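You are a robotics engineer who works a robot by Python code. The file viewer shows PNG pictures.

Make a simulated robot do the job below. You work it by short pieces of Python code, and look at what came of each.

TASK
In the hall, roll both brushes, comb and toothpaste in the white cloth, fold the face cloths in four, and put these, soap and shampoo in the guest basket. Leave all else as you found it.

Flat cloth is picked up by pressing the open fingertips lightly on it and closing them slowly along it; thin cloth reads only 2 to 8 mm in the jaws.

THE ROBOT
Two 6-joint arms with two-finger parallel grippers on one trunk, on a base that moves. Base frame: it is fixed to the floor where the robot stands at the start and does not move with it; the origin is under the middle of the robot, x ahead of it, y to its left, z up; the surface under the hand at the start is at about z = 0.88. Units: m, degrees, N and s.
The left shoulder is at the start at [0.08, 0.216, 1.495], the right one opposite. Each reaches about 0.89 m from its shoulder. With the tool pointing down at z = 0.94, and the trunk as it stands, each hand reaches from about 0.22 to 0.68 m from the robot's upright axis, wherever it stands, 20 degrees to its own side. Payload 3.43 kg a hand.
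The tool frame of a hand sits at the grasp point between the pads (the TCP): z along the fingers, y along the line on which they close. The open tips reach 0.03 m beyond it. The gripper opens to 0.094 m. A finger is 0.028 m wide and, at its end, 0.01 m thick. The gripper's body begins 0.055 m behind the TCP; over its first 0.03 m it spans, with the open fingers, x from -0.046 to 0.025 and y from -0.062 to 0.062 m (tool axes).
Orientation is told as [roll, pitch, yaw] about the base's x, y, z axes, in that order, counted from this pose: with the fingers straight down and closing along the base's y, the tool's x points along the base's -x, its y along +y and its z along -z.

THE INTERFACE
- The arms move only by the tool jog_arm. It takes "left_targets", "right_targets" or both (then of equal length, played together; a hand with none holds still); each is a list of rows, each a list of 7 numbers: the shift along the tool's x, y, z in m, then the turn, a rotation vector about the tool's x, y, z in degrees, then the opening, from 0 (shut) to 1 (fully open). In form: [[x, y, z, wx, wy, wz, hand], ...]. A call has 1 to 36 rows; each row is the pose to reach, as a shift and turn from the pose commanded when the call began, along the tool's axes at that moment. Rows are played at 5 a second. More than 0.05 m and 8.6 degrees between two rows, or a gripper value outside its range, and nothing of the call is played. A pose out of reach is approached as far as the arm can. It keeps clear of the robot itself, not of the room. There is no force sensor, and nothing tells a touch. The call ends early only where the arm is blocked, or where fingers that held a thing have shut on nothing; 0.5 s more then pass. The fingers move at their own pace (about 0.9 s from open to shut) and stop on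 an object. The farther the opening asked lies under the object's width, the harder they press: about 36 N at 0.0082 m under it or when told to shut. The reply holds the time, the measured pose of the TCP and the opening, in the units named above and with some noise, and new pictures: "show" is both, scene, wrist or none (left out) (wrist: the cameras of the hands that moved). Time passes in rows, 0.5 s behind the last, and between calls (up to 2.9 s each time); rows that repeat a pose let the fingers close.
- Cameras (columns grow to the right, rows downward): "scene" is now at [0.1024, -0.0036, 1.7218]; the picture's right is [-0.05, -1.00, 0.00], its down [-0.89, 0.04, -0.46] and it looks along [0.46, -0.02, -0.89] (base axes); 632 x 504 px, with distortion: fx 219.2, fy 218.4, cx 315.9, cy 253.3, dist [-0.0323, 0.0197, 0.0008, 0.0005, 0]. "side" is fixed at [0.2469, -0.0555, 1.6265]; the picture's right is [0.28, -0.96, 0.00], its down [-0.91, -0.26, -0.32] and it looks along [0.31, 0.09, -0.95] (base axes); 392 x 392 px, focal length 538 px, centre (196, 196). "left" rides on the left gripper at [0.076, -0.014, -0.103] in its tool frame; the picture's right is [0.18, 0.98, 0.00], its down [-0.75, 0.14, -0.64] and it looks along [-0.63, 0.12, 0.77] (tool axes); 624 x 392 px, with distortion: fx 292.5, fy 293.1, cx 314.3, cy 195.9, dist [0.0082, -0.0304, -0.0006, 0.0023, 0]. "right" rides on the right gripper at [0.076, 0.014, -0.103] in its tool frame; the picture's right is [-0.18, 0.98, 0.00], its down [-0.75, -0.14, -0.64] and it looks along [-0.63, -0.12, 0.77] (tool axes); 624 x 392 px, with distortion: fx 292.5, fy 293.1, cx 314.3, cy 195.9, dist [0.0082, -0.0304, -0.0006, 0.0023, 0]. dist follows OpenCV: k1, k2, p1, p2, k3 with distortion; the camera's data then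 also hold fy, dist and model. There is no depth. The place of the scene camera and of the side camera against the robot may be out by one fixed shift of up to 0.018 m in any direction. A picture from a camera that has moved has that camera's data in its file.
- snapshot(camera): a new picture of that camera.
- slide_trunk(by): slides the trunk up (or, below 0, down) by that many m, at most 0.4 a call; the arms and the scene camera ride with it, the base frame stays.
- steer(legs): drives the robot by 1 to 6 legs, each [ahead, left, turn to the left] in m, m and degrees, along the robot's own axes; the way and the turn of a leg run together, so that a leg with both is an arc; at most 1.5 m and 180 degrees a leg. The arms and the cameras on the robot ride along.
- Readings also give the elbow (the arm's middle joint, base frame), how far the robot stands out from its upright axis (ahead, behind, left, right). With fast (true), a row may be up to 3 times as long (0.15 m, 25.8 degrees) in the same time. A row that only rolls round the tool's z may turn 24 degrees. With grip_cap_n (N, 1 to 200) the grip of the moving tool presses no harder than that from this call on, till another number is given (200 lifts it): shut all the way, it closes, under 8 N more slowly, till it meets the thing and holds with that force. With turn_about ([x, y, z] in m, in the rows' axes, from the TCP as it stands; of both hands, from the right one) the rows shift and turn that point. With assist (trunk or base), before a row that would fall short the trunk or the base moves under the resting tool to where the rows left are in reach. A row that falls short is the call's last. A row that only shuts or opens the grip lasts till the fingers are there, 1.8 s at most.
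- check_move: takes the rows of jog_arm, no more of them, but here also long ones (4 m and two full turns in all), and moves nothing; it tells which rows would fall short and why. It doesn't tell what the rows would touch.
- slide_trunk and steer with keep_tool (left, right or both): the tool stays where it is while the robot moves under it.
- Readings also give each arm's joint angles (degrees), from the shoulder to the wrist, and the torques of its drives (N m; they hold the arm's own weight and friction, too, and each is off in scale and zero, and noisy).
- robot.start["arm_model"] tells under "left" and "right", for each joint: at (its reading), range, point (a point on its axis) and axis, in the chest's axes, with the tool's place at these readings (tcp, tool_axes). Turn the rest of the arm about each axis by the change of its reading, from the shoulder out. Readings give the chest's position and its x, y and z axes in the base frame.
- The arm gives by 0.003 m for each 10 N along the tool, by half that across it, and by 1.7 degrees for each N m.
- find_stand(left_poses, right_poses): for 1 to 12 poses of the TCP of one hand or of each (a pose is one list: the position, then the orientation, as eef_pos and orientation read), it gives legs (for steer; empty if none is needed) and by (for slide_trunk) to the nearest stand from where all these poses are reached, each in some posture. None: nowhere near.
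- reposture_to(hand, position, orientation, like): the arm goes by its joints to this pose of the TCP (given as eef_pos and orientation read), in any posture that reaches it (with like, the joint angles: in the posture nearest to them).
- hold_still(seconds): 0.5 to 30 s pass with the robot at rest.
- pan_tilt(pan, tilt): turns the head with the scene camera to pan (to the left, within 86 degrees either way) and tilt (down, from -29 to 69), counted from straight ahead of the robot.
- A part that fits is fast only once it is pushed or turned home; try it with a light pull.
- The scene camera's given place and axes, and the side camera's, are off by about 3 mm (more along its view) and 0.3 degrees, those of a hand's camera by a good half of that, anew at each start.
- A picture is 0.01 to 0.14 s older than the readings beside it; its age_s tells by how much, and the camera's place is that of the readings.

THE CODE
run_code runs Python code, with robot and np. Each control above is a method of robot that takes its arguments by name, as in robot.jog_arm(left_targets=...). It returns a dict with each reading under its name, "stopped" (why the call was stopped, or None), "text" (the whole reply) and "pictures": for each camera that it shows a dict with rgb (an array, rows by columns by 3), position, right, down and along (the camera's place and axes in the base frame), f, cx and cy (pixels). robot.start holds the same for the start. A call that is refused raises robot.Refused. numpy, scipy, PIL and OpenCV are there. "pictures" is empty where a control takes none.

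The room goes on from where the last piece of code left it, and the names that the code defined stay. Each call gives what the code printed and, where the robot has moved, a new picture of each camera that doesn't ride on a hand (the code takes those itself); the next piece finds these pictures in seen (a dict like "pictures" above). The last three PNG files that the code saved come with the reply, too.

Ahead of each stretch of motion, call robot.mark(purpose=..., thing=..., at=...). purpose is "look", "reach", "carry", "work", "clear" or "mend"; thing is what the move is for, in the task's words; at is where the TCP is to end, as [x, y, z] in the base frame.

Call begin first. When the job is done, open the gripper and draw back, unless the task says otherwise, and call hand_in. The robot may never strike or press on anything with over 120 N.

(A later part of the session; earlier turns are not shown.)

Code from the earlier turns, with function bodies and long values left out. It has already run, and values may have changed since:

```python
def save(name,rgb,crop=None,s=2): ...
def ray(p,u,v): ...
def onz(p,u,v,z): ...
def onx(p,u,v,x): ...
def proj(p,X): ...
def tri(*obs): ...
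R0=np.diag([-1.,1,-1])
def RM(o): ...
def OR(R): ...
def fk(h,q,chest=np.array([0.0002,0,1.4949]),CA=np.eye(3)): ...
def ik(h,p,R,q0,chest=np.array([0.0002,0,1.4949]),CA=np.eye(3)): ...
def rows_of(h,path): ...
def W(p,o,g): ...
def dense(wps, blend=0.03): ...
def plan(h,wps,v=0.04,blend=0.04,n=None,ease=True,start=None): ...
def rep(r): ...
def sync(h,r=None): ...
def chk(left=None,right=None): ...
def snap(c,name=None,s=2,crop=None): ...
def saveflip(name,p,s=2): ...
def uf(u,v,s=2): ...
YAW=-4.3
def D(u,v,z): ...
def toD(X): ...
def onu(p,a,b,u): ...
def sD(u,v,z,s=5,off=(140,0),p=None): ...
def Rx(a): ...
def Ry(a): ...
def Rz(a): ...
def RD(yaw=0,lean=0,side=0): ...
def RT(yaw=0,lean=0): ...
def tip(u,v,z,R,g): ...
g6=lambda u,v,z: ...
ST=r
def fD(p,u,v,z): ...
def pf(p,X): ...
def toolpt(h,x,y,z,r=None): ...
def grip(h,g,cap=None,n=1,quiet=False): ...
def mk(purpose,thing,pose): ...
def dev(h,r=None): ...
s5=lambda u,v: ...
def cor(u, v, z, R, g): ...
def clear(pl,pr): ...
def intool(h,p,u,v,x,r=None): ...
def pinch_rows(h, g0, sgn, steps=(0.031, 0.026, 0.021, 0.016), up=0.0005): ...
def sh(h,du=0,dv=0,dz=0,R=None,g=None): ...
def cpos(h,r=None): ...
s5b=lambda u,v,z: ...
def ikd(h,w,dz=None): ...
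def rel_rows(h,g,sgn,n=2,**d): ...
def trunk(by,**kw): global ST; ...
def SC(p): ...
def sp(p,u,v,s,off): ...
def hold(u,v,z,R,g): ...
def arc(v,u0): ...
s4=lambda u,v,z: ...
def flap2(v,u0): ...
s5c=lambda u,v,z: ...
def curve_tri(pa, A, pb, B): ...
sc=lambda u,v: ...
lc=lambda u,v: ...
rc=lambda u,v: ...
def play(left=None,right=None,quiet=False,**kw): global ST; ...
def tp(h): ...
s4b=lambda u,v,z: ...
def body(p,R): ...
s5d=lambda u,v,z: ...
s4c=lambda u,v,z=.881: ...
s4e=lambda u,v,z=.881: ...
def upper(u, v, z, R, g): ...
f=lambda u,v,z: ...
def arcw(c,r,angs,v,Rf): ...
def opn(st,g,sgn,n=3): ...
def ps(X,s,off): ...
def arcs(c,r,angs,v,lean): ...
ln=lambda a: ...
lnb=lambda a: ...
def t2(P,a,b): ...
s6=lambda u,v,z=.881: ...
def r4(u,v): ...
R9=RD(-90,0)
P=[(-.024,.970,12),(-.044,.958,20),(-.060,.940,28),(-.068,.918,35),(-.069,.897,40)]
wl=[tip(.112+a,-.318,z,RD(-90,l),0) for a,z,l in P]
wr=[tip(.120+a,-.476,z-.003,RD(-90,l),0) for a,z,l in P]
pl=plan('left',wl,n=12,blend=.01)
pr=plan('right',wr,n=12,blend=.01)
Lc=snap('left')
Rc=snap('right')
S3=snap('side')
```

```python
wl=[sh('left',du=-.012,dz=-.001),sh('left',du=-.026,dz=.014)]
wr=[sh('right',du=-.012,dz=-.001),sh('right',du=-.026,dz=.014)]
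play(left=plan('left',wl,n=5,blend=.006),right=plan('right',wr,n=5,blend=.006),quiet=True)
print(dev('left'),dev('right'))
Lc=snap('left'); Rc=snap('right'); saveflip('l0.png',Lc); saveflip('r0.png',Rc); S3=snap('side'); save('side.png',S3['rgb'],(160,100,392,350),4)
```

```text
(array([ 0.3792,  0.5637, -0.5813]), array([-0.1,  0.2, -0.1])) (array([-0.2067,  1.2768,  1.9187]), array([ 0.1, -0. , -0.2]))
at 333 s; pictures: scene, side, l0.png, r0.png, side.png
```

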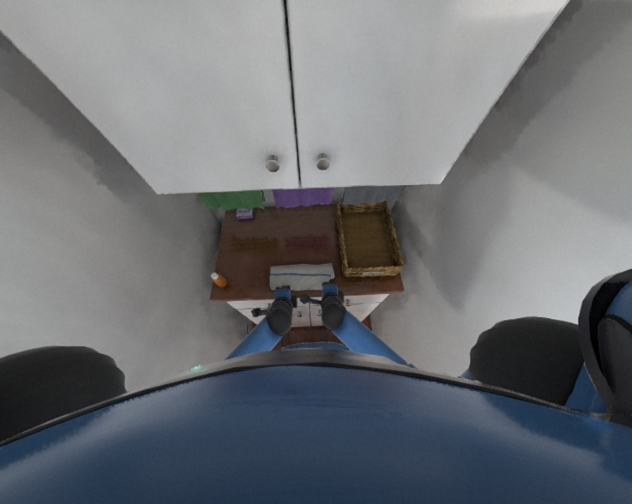

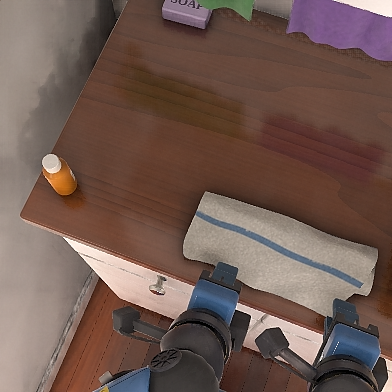

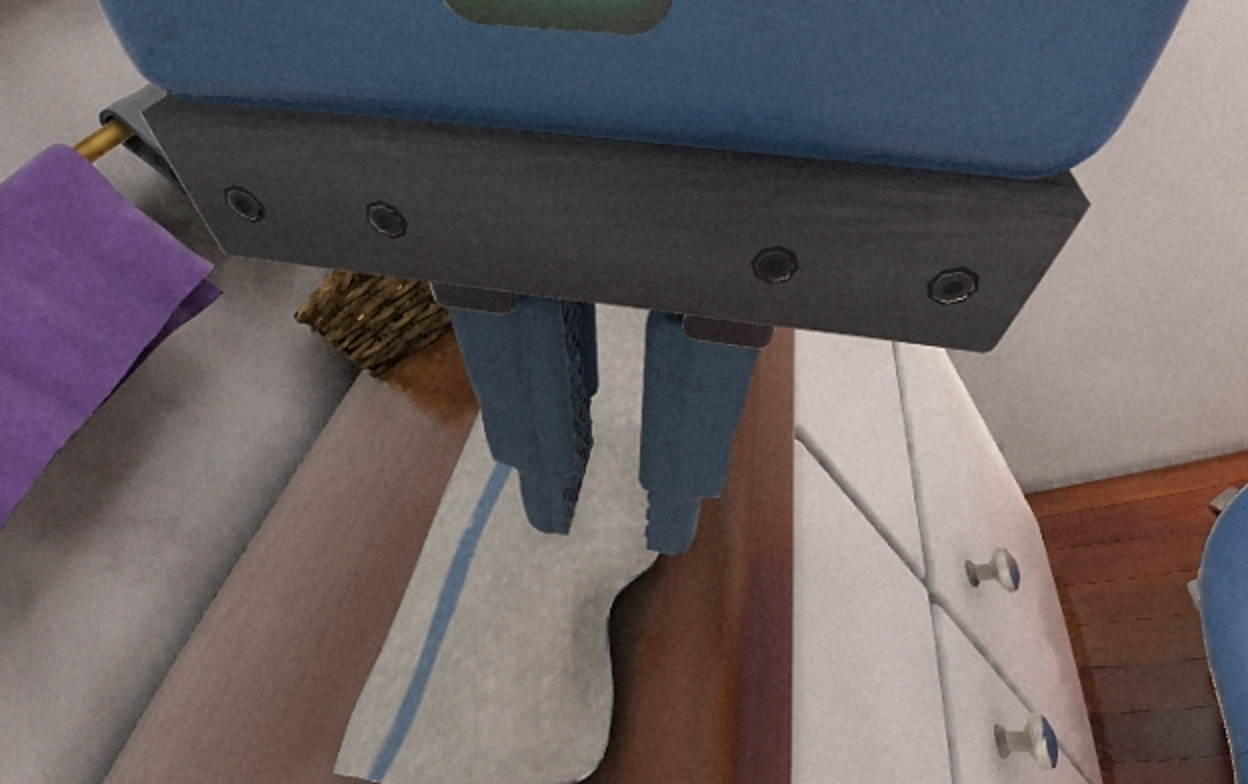

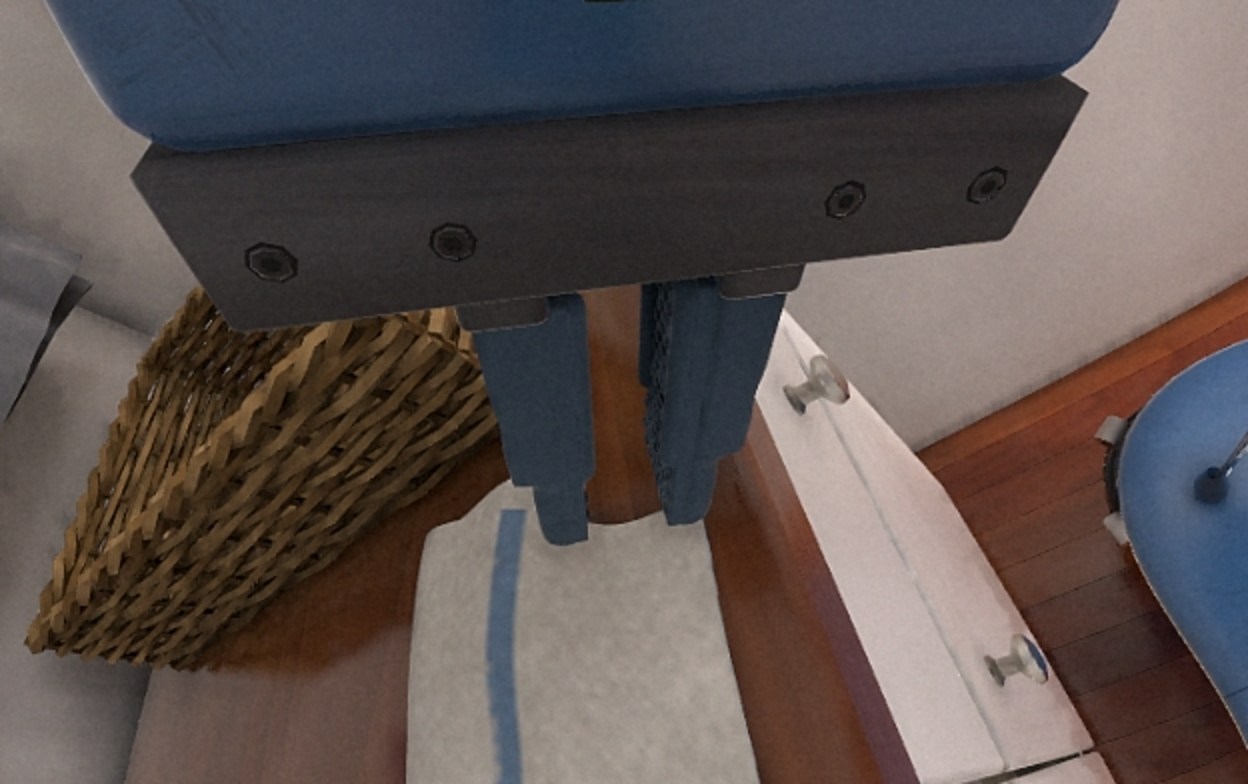

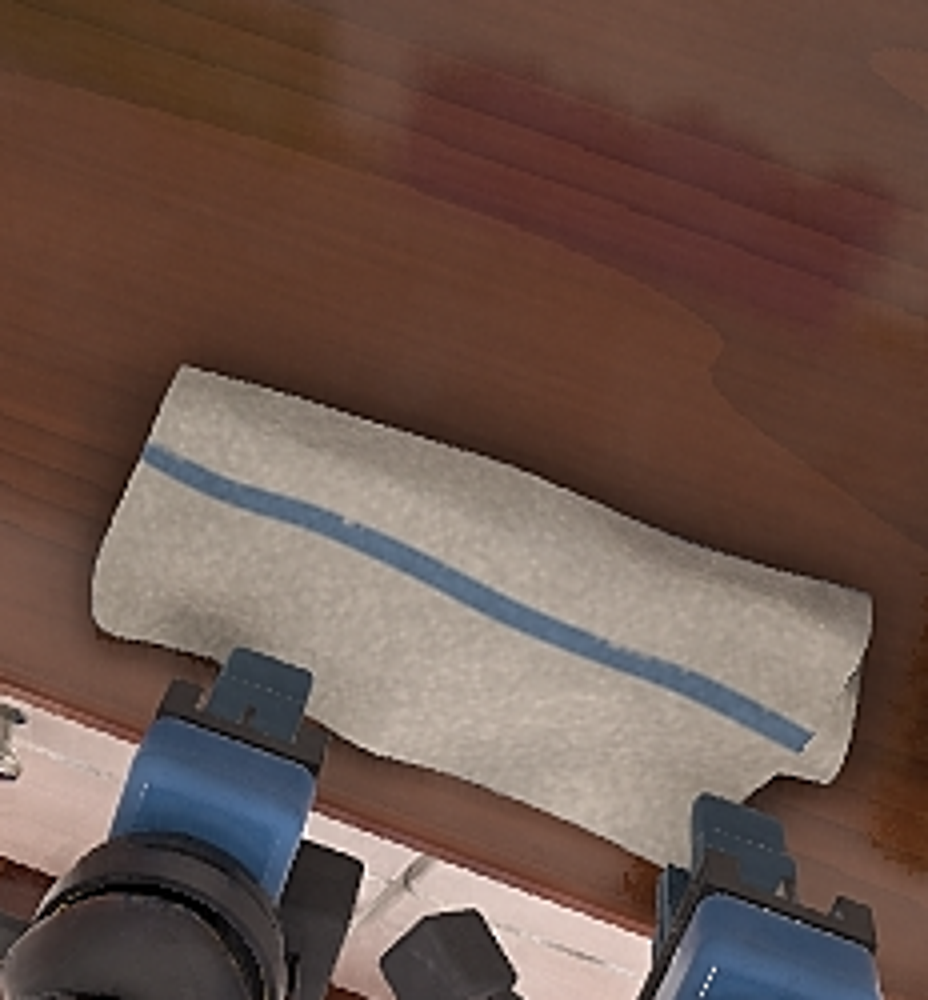

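```python
for q in [(183,367),(330,403),(500,460),(690,545),(868,597)]: print('far',s4e(*q,.892))
for q in [(148,452),(330,520),(520,618),(680,680),(805,743)]: print('s3',s4e(*q,.904))
for q in [(100,630),(215,660),(370,752),(500,788),(655,862)]: print('hem',s4e(*q,.882))
print('A',s4e(835,780,.892),s4e(778,776,.89))
print([fD(Lc,a,b,z).round(4) for a,b,z in [(600,765,.884),(610,610,.886),(655,560,.882),(337,770,.892),(470,410,.892)]])
print([fD(Rc,a,b,z).round(4) for a,b,z in [(708,530,.882),(760,775,.882),(428,535,.892),(408,700,.892)]])
```

```text
far [ 0.1245 -0.249   0.892 ]
far [ 0.13   -0.3033  0.892 ]
far [ 0.1309 -0.3669  0.892 ]
far [ 0.1243 -0.4388  0.892 ]
far [ 0.1279 -0.5021  0.892 ]
s3 [ 0.0865 -0.2497  0.904 ]
s3 [ 0.0854 -0.3175  0.904 ]
s3 [ 0.0752 -0.3895  0.904 ]
s3 [ 0.0736 -0.4467  0.904 ]
s3 [ 0.0676 -0.4918  0.904 ]
hem [ 0.0256 -0.2543  0.882 ]
hem [ 0.0296 -0.2958  0.882 ]
hem [ 0.018  -0.3569  0.882 ]
hem [ 0.0219 -0.4026  0.882 ]
hem [ 0.0164 -0.4594  0.882 ]
A [ 0.0621 -0.5073  0.892 ] [ 0.0572 -0.4893  0.89  ]
[array([ 0.0312, -0.2613,  0.884 ]), array([ 0.0358, -0.2976,  0.886 ]), array([ 0.026 , -0.3127,  0.882 ]), array([ 0.1357, -0.2517,  0.892 ]), array([ 0.1535, -0.4075,  0.892 ])]
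[array([ 0.0169, -0.4671,  0.882 ]), array([ 0.0226, -0.4101,  0.882 ]), array([ 0.1288, -0.5154,  0.892 ]), array([ 0.1381, -0.4583,  0.892 ])]
at 333 s; pictures: none, as the robot has not moved
```

```python
RL_=RD(-90,0,-4); RR_=RD(-90,0,5)
wl=[tip(.055,-.318,.935,RD(-90,20,-2),.06),tip(.090,-.318,.918,RL_,.094),tip(.090,-.318,.8848,RL_,.094)]
wr=[tip(.058,-.464,.933,RD(-90,20,3),.06),tip(.090,-.452,.916,RR_,.094),tip(.090,-.452,.8828,RR_,.094)]
pl=plan('left',wl,n=11,blend=.012); pr=plan('right',wr,n=11,blend=.012)
chk(pl,pr); print(clear(pl,pr)); 
k=8
for a in pl: print(toD(a[0]+.03*a[1][:,2]).round(3),round(a[2]*.094,3))
```

```text
11 rows; every row is in reach
[0.038 0.038 0.038 0.038 0.039 0.038 0.038 0.038 0.037 0.037 0.037]
[ 0.021 -0.318  0.913] 0.023
[ 0.03  -0.318  0.919] 0.032
[ 0.039 -0.318  0.924] 0.042
[ 0.048 -0.318  0.93 ] 0.052
[ 0.057 -0.318  0.934] 0.062
[ 0.065 -0.318  0.93 ] 0.07
[ 0.073 -0.318  0.926] 0.078
[ 0.082 -0.318  0.922] 0.086
[ 0.09  -0.318  0.917] 0.094
[ 0.09  -0.318  0.894] 0.094
[ 0.09  -0.318  0.885] 0.094
at 333 s; pictures: scene, side
```

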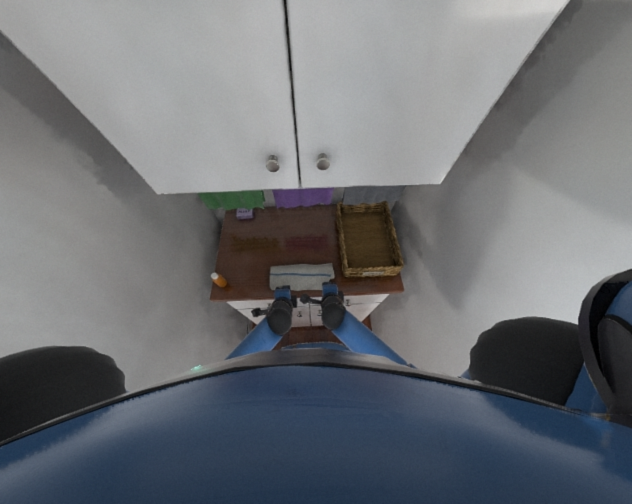

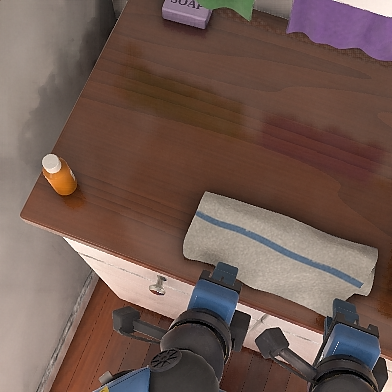

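```python
wl=[tip(.055,-.318,.935,RD(-90,20,-2),.07),tip(.090,-.318,.915,RL_,.094)]
wr=[tip(.058,-.464,.933,RD(-90,20,3),.07),tip(.090,-.452,.913,RR_,.094)]
pl=plan('left',wl,n=7,blend=.012); pr=plan('right',wr,n=7,blend=.012)
mk('reach','white cloth',tip(.090,-.318,.8848,RL_,.094))
play(left=pl,right=pr,quiet=True,grip_cap_n=25)
print(dev('left'),dev('right'),ST['left_width'],ST['right_width'])
Lc=snap('left'); Rc=snap('right'); saveflip('l0.png',Lc); saveflip('r0.png',Rc)
print(pf(Lc,np.array([D(.043,-.306,.885),D(.137,-.306,.885),D(.147,-.306,.885)])),pf(Rc,np.array([D(.043,-.44,.885),D(.137,-.44,.885),D(.147,-.44,.885)])))
```

```text
(array([1.3234, 0.2661, 0.3731]), array([-0.1,  0.2,  0.1])) (array([-1.0012,  0.5094,  1.7142]), array([-0.1, -0.2, -0.1])) 0.0936 0.094
[[784. 619.]
 [455. 558.]
 [423. 552.]] [[775. 543.]
 [455. 602.]
 [419. 609.]]
at 335 s; pictures: scene, side, l0.png, r0.png
```

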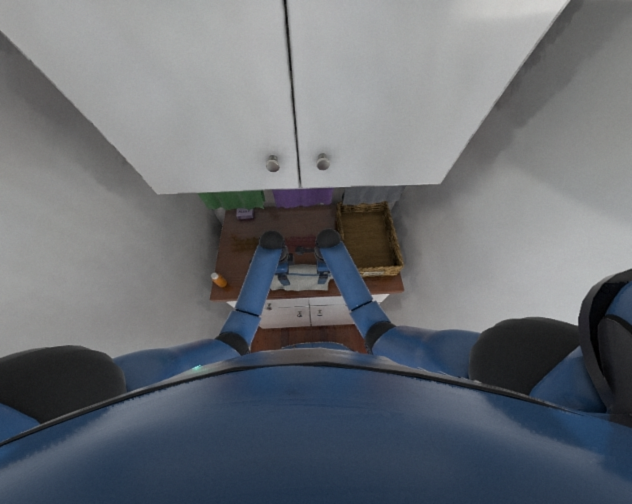

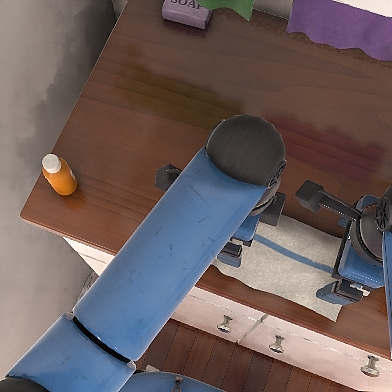

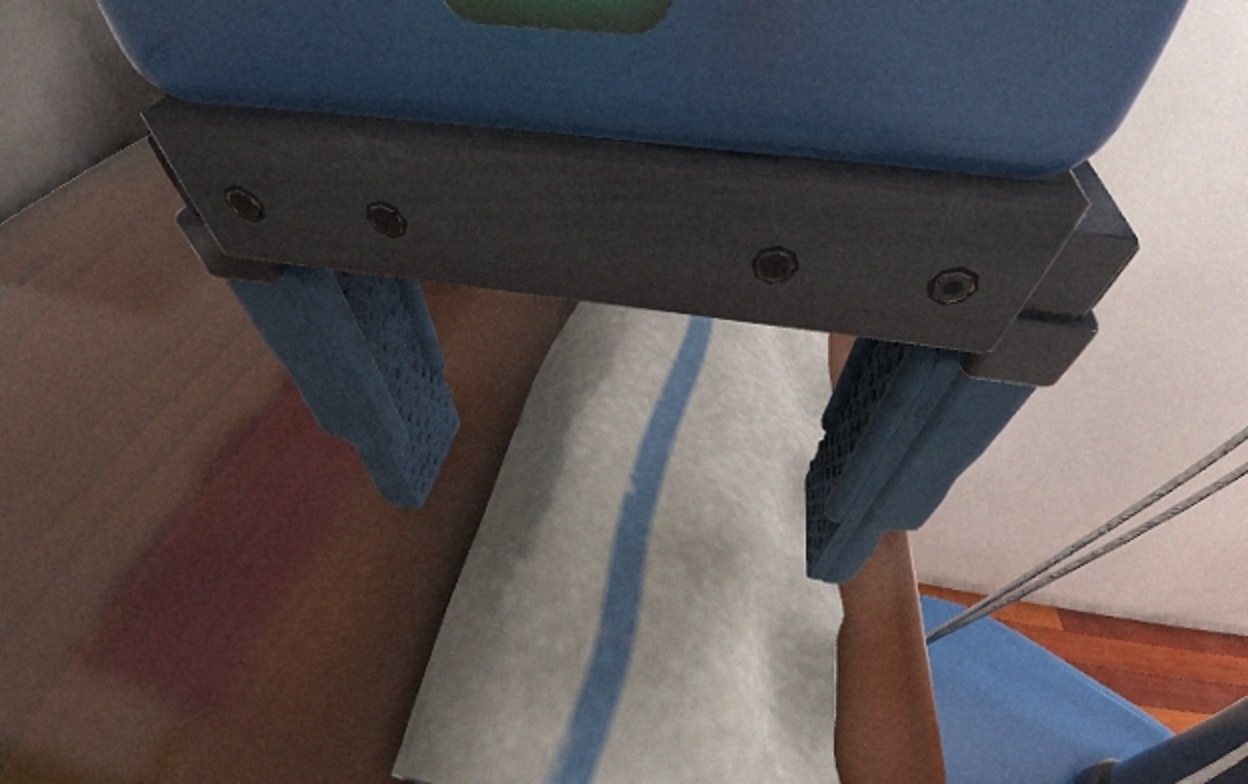

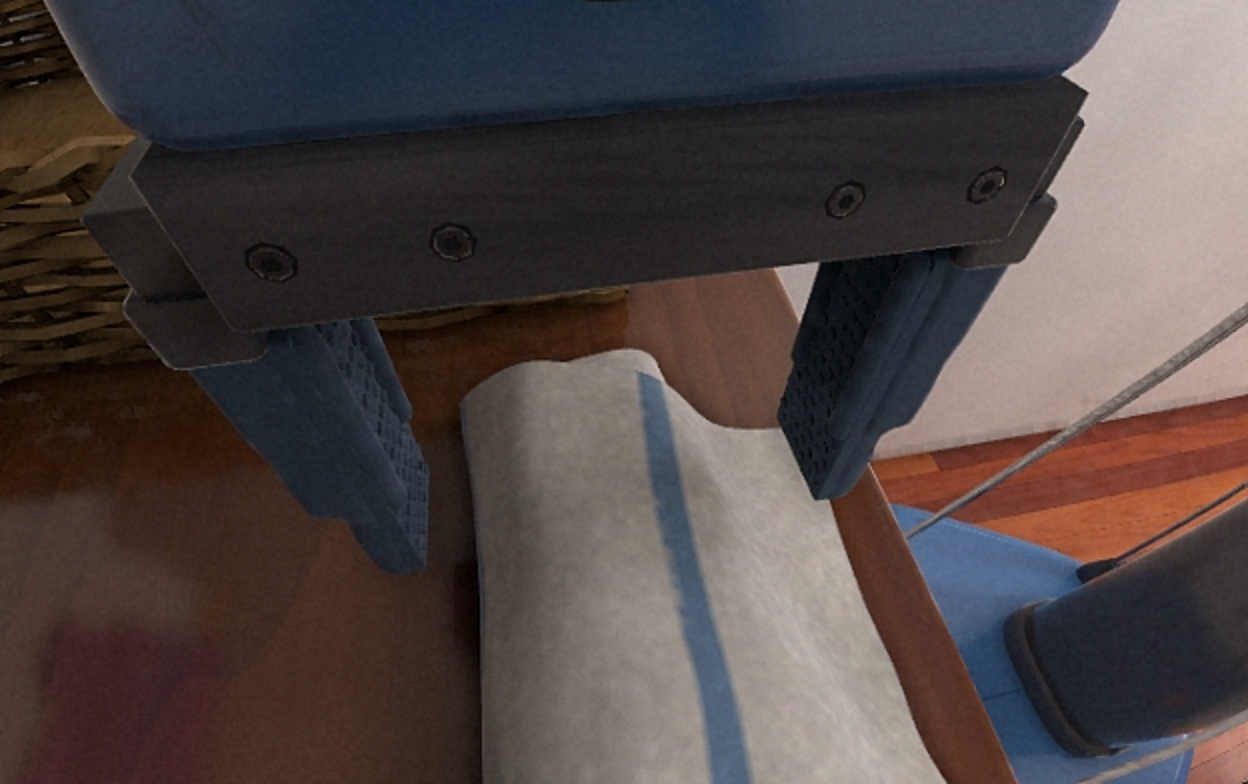

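```python
pl=plan('left',[tip(.089,-.318,.8842,RL_,.094)],n=4); pr=plan('right',[tip(.090,-.452,.8824,RR_,.094)],n=4)
gs=[.086,.079,.072,.066,.060,.054,.048,.04,0]
pl+=[tip(.089-.0006*(i+1),-.318,.8842,RL_,g) for i,g in enumerate(gs)]
pr+=[tip(.090-.0006*(i+1),-.452,.8824,RR_,g) for i,g in enumerate(gs)]
play(left=pl,right=pr,quiet=True,grip_cap_n=10)
print(dev('left'),dev('right'),ST['left_width'],ST['right_width'])
Lc=snap('left'); Rc=snap('right'); saveflip('l0.png',Lc); saveflip('r0.png',Rc); S3=snap('side'); save('side.png',S3['rgb'],(160,100,392,350),4)
```

```text
(array([ 0.9276, -0.0443, -0.2269]), array([0. , 0.3, 0.3])) (array([0.1506, 0.9923, 2.5142]), array([ 0.1, -0.4, -0.1])) 0.0488 0.0491
at 342 s; pictures: scene, side, l0.png, r0.png, side.png
```

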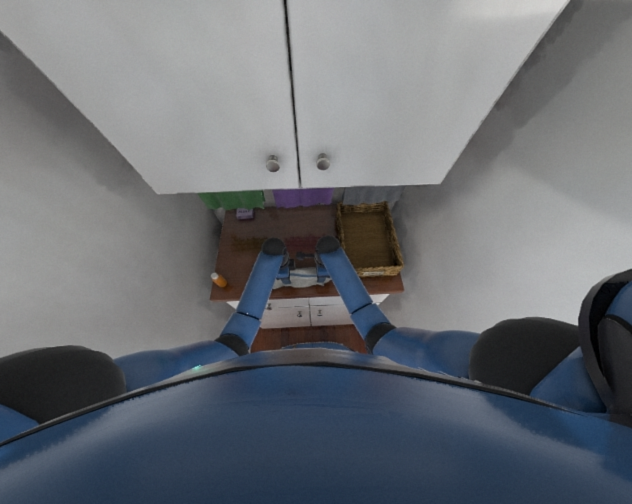

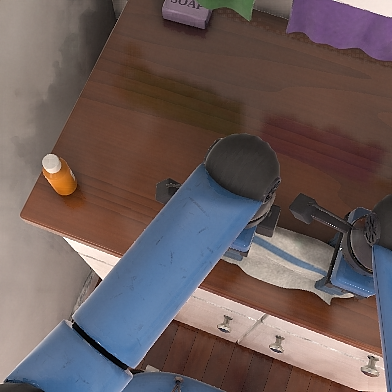

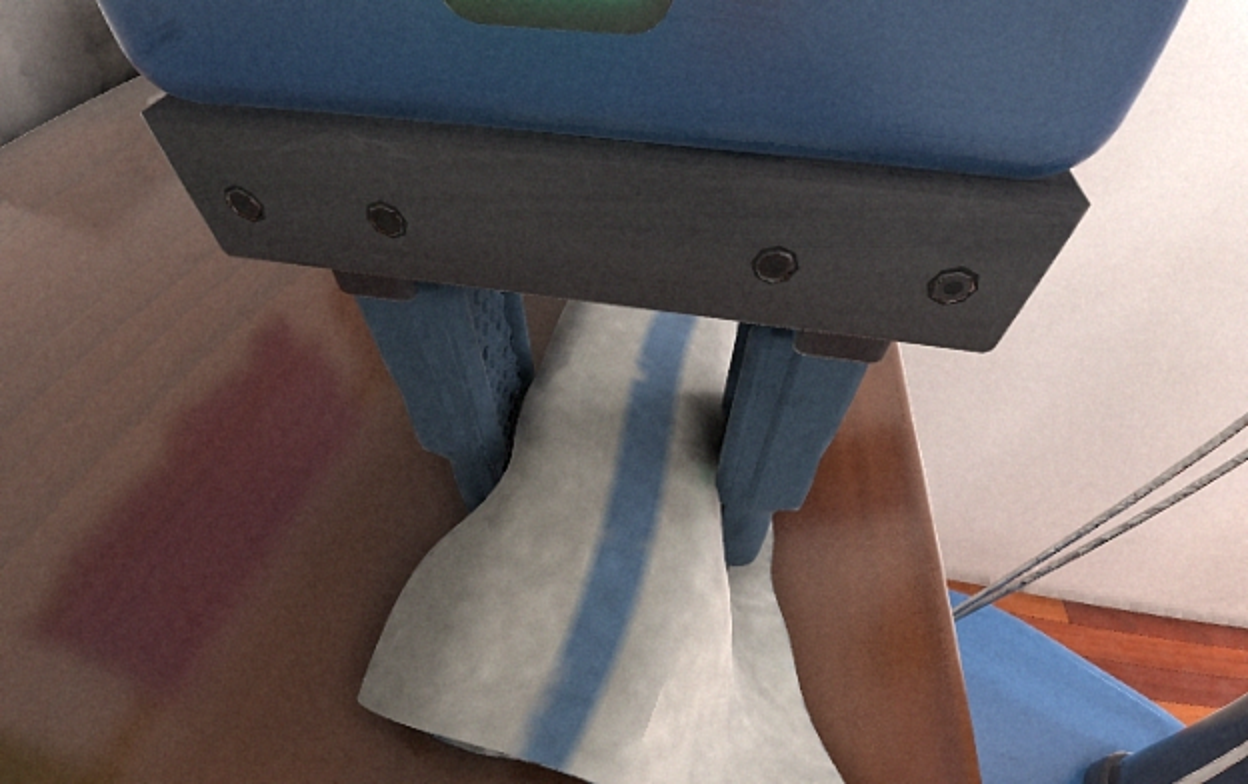

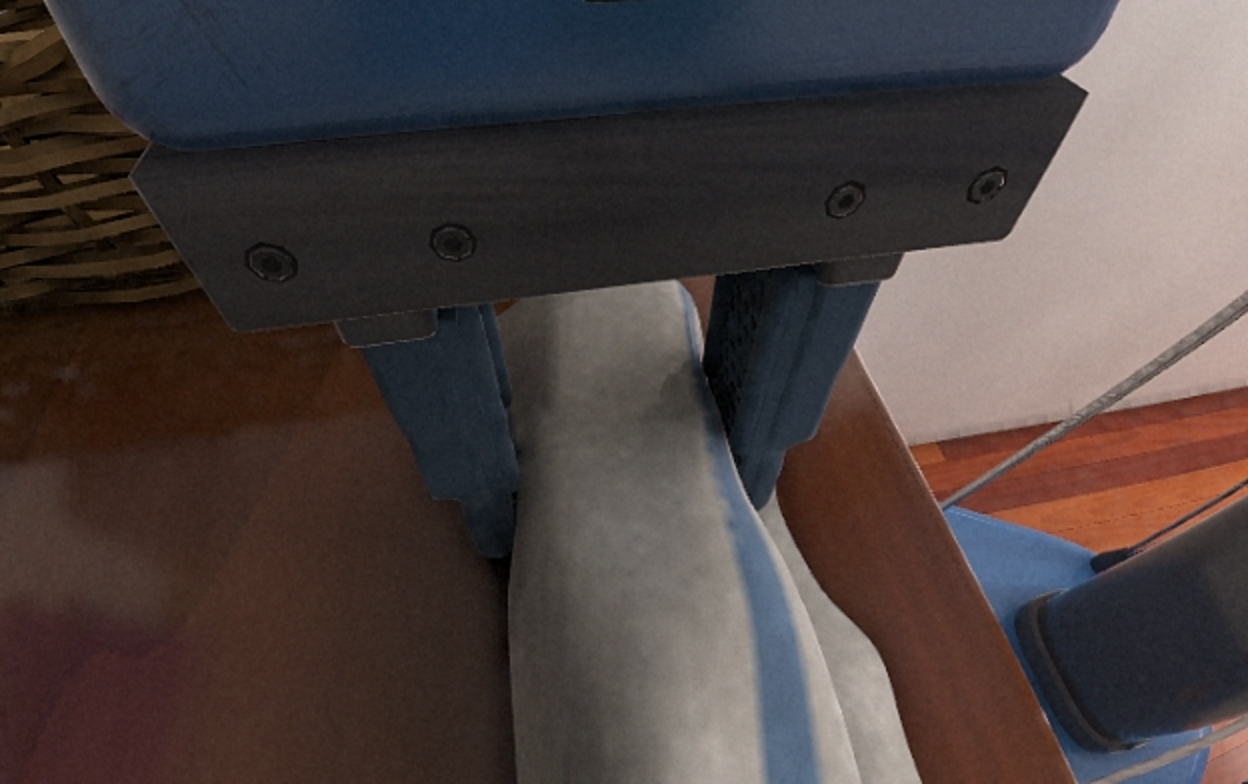

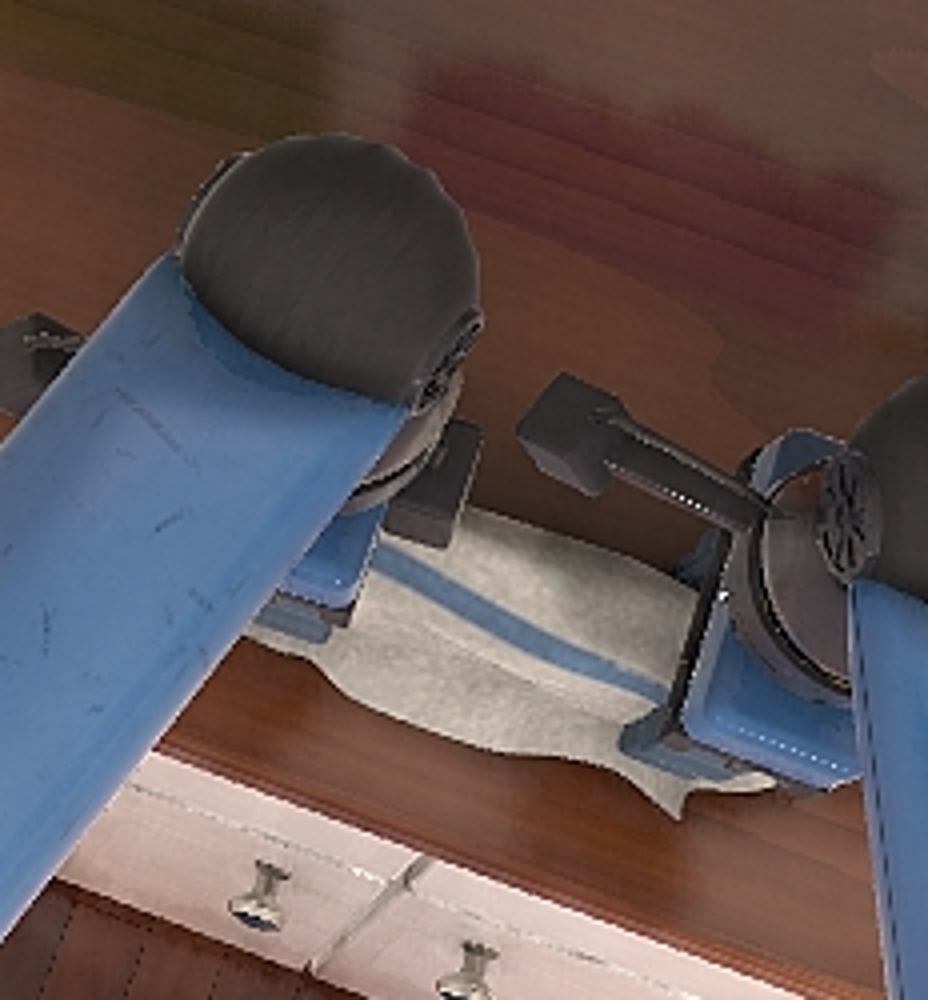

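```python
def two(u,z,l,g=0,vl=-.318,vr=-.452): return tip(u,vl,z,RD(-90,l,-4),g),tip(u,vr,z-.002,RD(-90,l,5),g)
W=[two(.088,.897,2),two(.112,.922,22)]
pl=plan('left',[w[0] for w in W],n=7,blend=.008); pr=plan('right',[w[1] for w in W],n=7,blend=.008)
mk('work','white cloth',pl[-1])
play(left=pl,right=pr,quiet=True)
print(dev('left'),dev('right'),ST['left_width'],ST['right_width'])
Lc=snap('left'); Rc=snap('right'); saveflip('l0.png',Lc); saveflip('r0.png',Rc); S3=snap('side'); save('side.png',S3['rgb'],(160,100,392,350),4)
```

```text
(array([ 0.1324, -0.1655, -0.2478]), array([ 0. ,  0.2, -0.3])) (array([-0.3801,  0.9744,  1.5903]), array([ 0.3, -0.3,  0.2])) 0.0484 0.0488
at 345 s; pictures: scene, side, l0.png, r0.png, side.png
```

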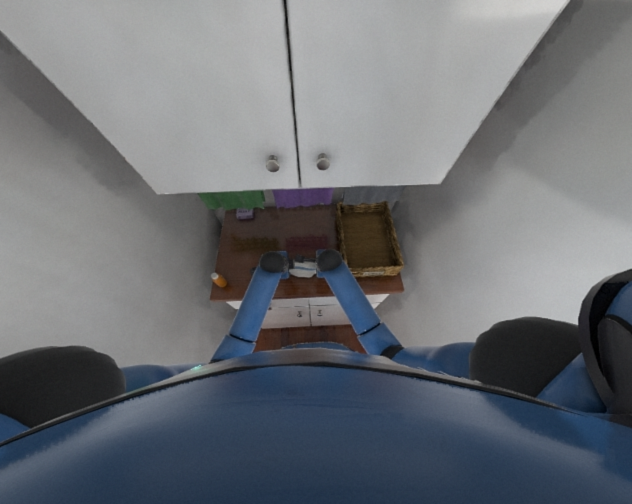

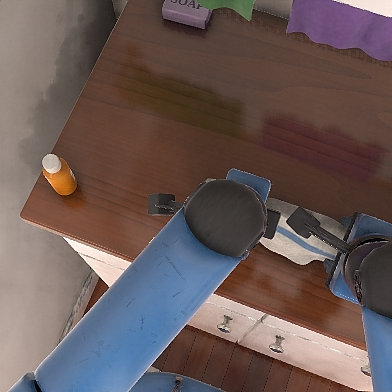

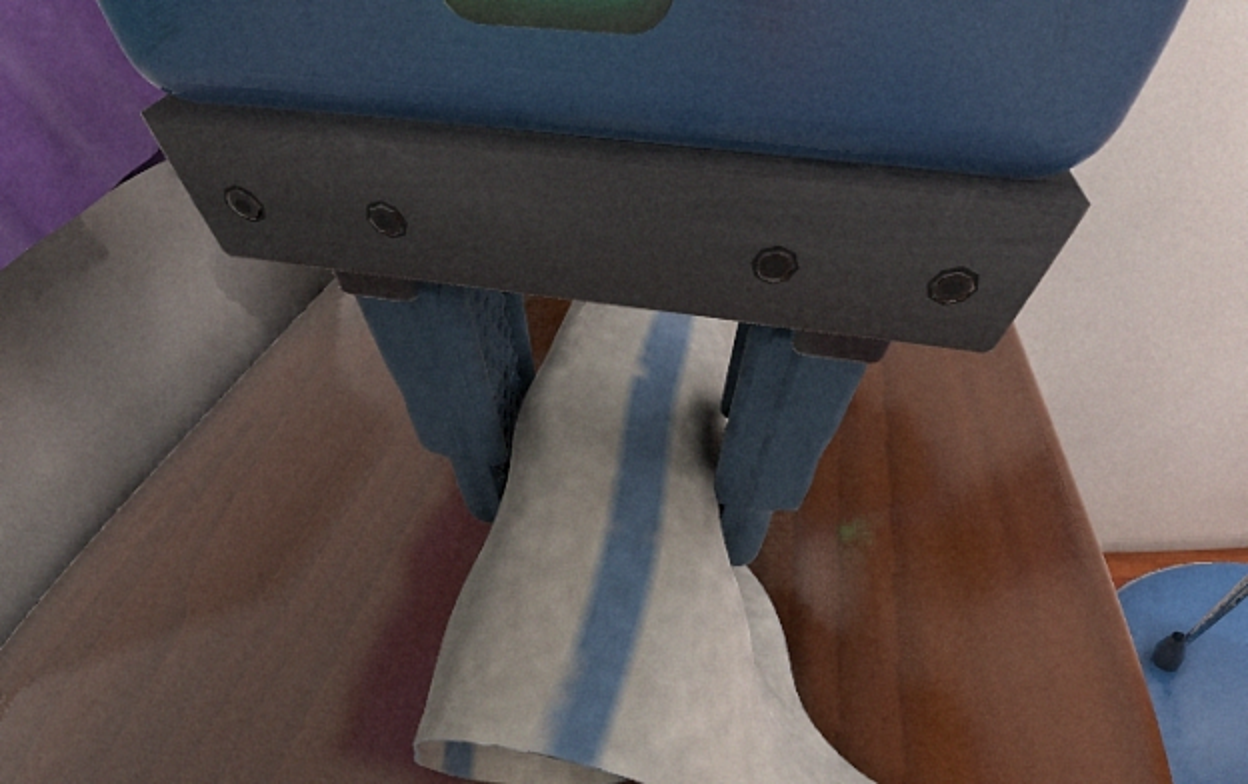

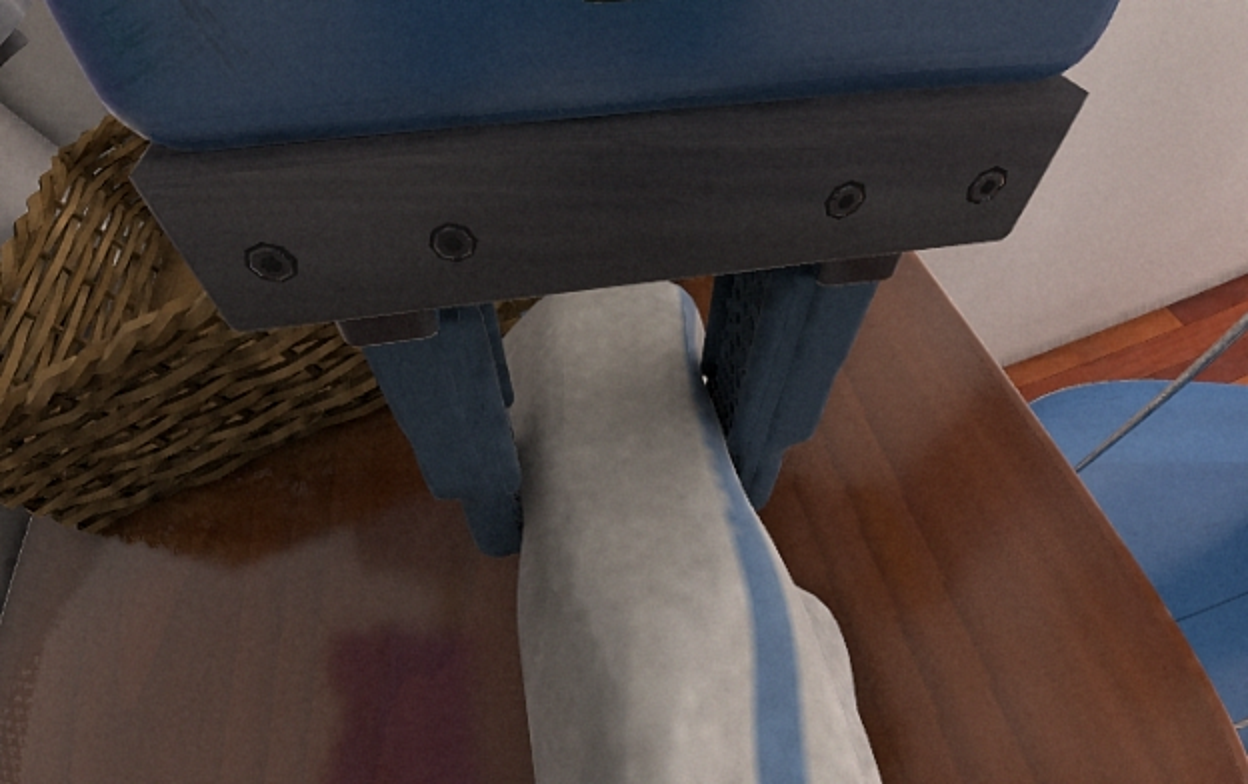

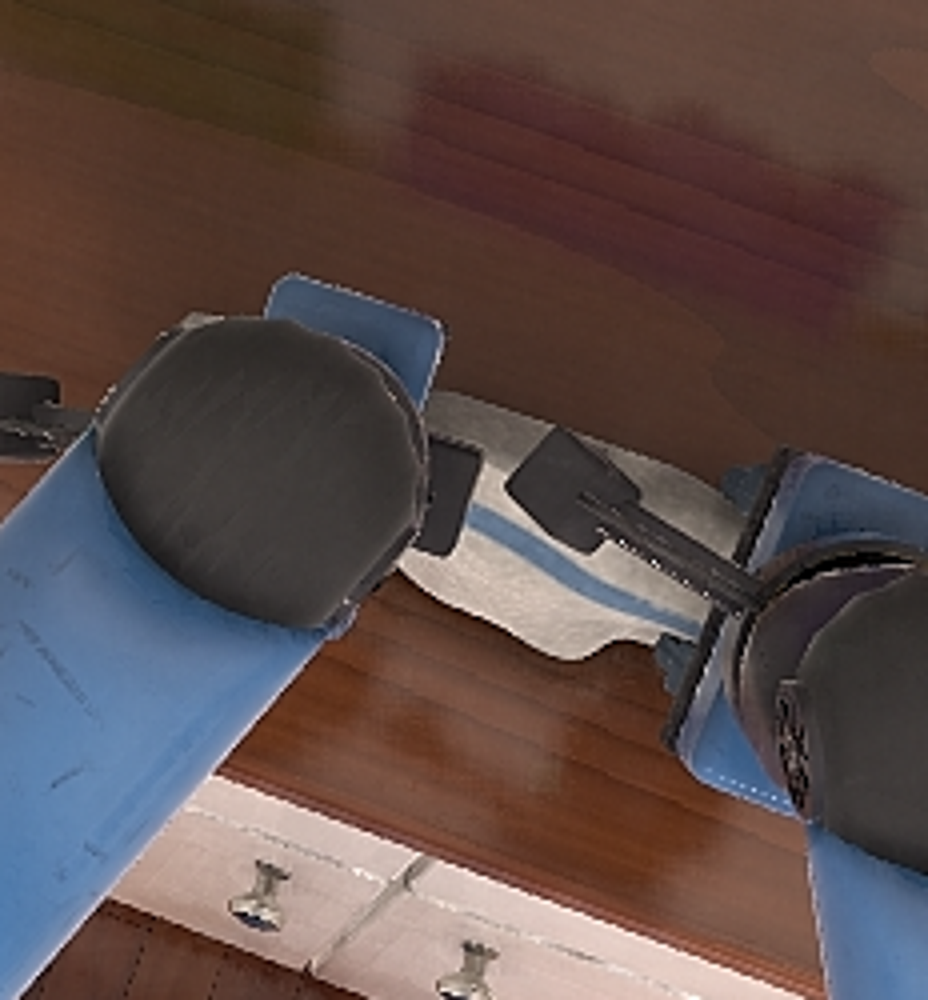

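```python
zc=lambda l:.8845+.0345*np.sin(np.radians(l))
W=[two(.140,.936,50),two(.128,.921,52),two(.108,zc(50),50),two(.094,zc(35),35),two(.088,zc(17),17),two(.084,.8856,0)]
pl=plan('left',[w[0] for w in W],n=18,blend=.006); pr=plan('right',[w[1] for w in W],n=18,blend=.006)
chk(pl,pr); print(len(pl),len(pr),clear(pl,pr).min())
for a in pl: print(toD(a[0]+.03*a[1][:,2]).round(3),round(np.degrees(np.arccos(-a[1][2,2]))))
```

```text
18 rows; every row is in reach
18 18 0.031
[ 0.114 -0.318  0.923] 25
[ 0.12  -0.318  0.925] 29
[ 0.125 -0.318  0.927] 35
[ 0.13  -0.318  0.93 ] 40
[ 0.135 -0.318  0.933] 45
[ 0.14  -0.318  0.936] 50
[ 0.121 -0.318  0.917] 51
[ 0.106 -0.318  0.91 ] 47
[ 0.101 -0.318  0.907] 42
[ 0.096 -0.318  0.905] 37
[ 0.093 -0.318  0.902] 32
[ 0.091 -0.318  0.899] 27
[ 0.09  -0.318  0.897] 22
[ 0.088 -0.318  0.894] 17
[ 0.087 -0.318  0.891] 12
[ 0.085 -0.318  0.889] 7
[ 0.084 -0.318  0.886] 4
[ 0.084 -0.318  0.886] 4
at 345 s; pictures: scene, side
```

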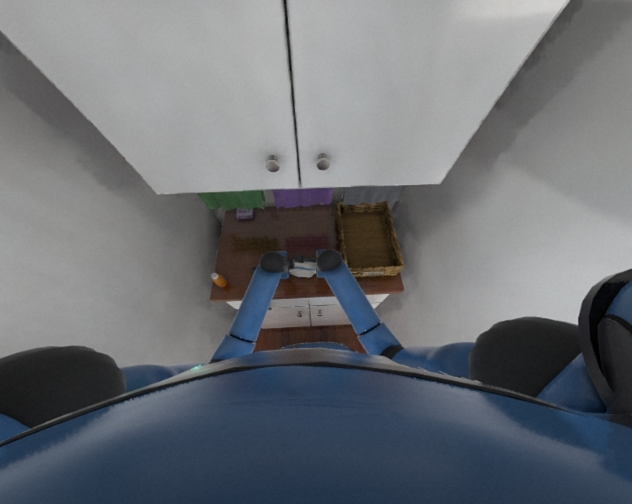

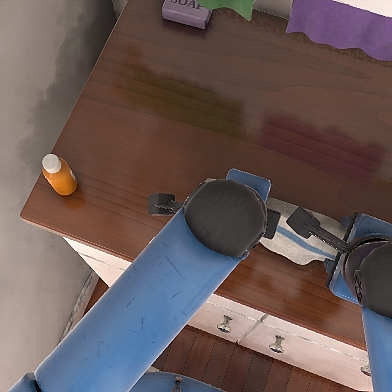

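```python
def RE(yaw=0,lean=0,side=0): return Rz(YAW)@Ry(-lean)@Rx(side)@Rz(yaw)@R0
def two(u,z,l,g=0,vl=-.318,vr=-.452): return tip(u,vl,z,RE(-90,l,-4),g),tip(u,vr,z-.002,RE(-90,l,5),g)
T=[(.117,.926,26),(.124,.930,33),(.131,.934,40),(.138,.937,47),(.142,.938,52),(.136,.931,53),(.126,.922,53),(.115,.914,52),(.105,.9105,48)]
T+=[(u,zc(l),l) for u,l in [(.099,42),(.094,35),(.091,28),(.088,21),(.086,14),(.085,7)]]+[(.084,.8856,1),(.084,.8853,0)]
W=[two(*t) for t in T]; pl=[w[0] for w in W]; pr=[w[1] for w in W]
print(clear(pl,pr).min())
mk('work','white cloth',pl[-1])
play(left=pl,right=pr,quiet=True)
print(dev('left'),dev('right'),ST['left_width'],ST['right_width'])
Lc=snap('left'); Rc=snap('right'); saveflip('l0.png',Lc); saveflip('r0.png',Rc); S3=snap('side'); save('side.png',S3['rgb'],(160,100,392,350),4)
```

```text
0.037
(array([1.2106, 0.2076, 0.8731]), array([-0.1, -0.1, -0.1])) (array([0.3217, 1.3612, 4.5142]), array([ 0.1, -0.1, -0.1])) 0.0468 0.048
at 349 s; pictures: scene, side, l0.png, r0.png, side.png
```

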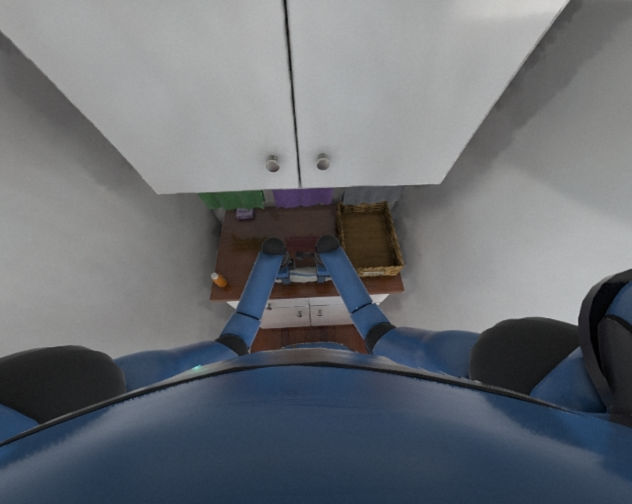

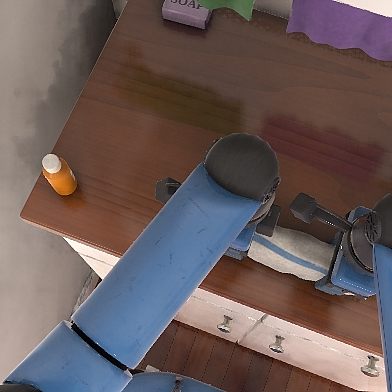

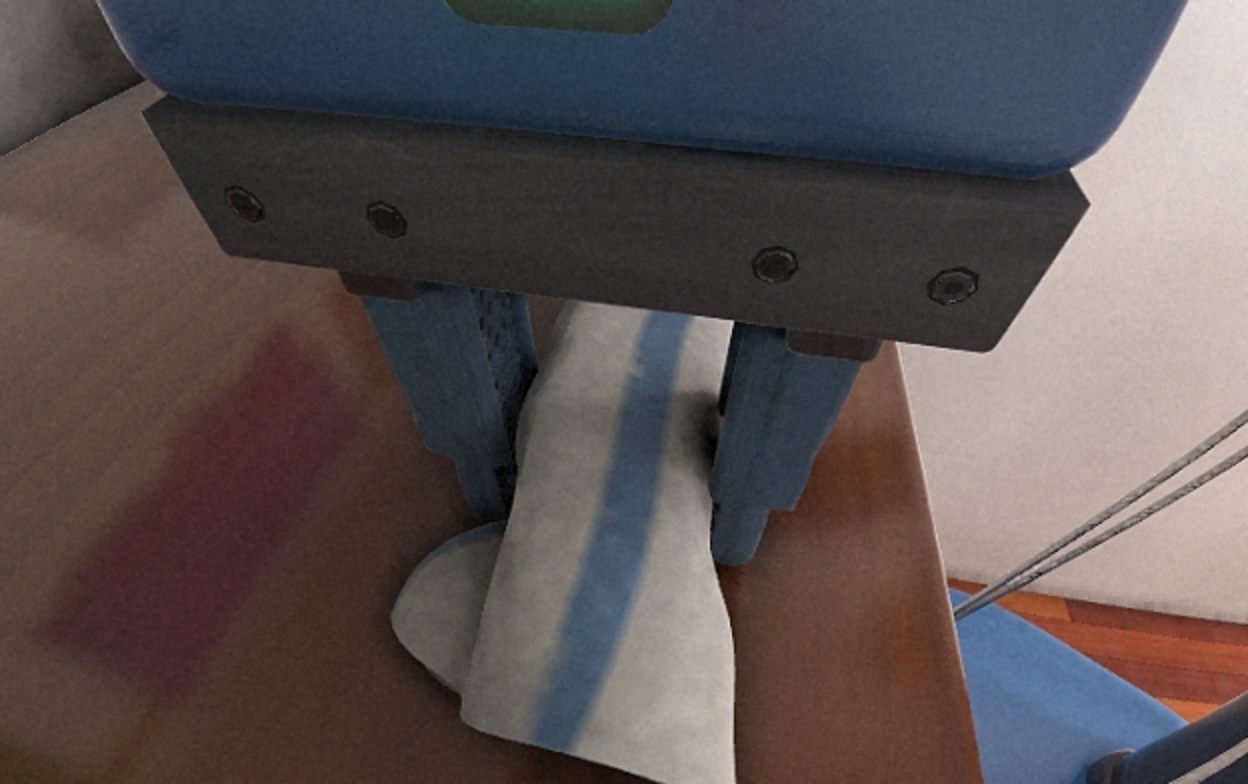

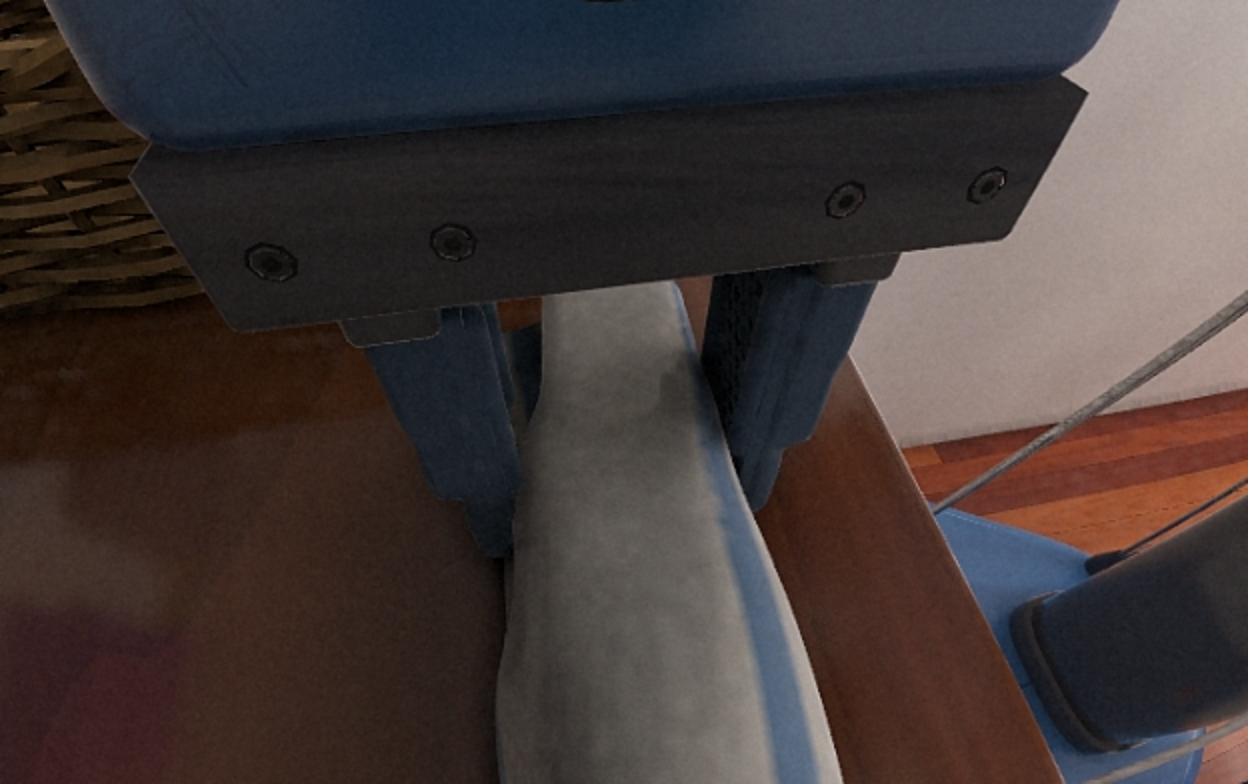

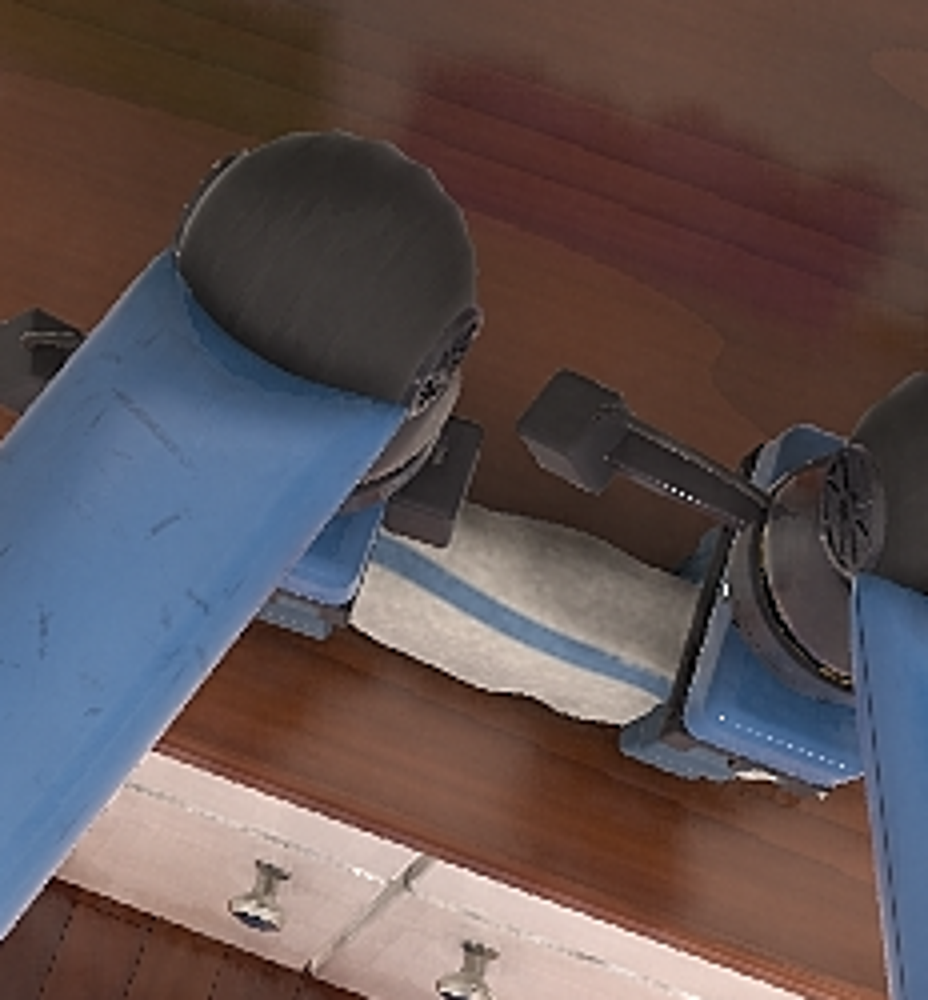

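```python
mk('clear','white cloth',tip(.1,-.32,.96,R9,.06))
W=[two(.084,.886,0,g) for g in (.052,.058,.064)]
play(left=[w[0] for w in W],right=[w[1] for w in W],quiet=True)
print(ST['left_width'],ST['right_width'])
wl=[tip(.084,-.318,.925,RE(-90,0,-4),.066),tip(.115,-.32,.975,RE(-90,16,0),.055)]
wr=[tip(.084,-.452,.925,RE(-90,0,5),.066),tip(.115,-.482,.975,RE(-90,16,0),.055)]
play(left=plan('left',wl,n=6,blend=.015),right=plan('right',wr,n=6,blend=.015),quiet=True)
La=snap('left'); Ra=snap('right'); saveflip('l0.png',La); saveflip('r0.png',Ra); S3=snap('side'); save('side.png',S3['rgb'],(160,100,392,350),4)
```

```text
0.064 0.064
at 351 s; pictures: scene, side, l0.png, r0.png, side.png
```

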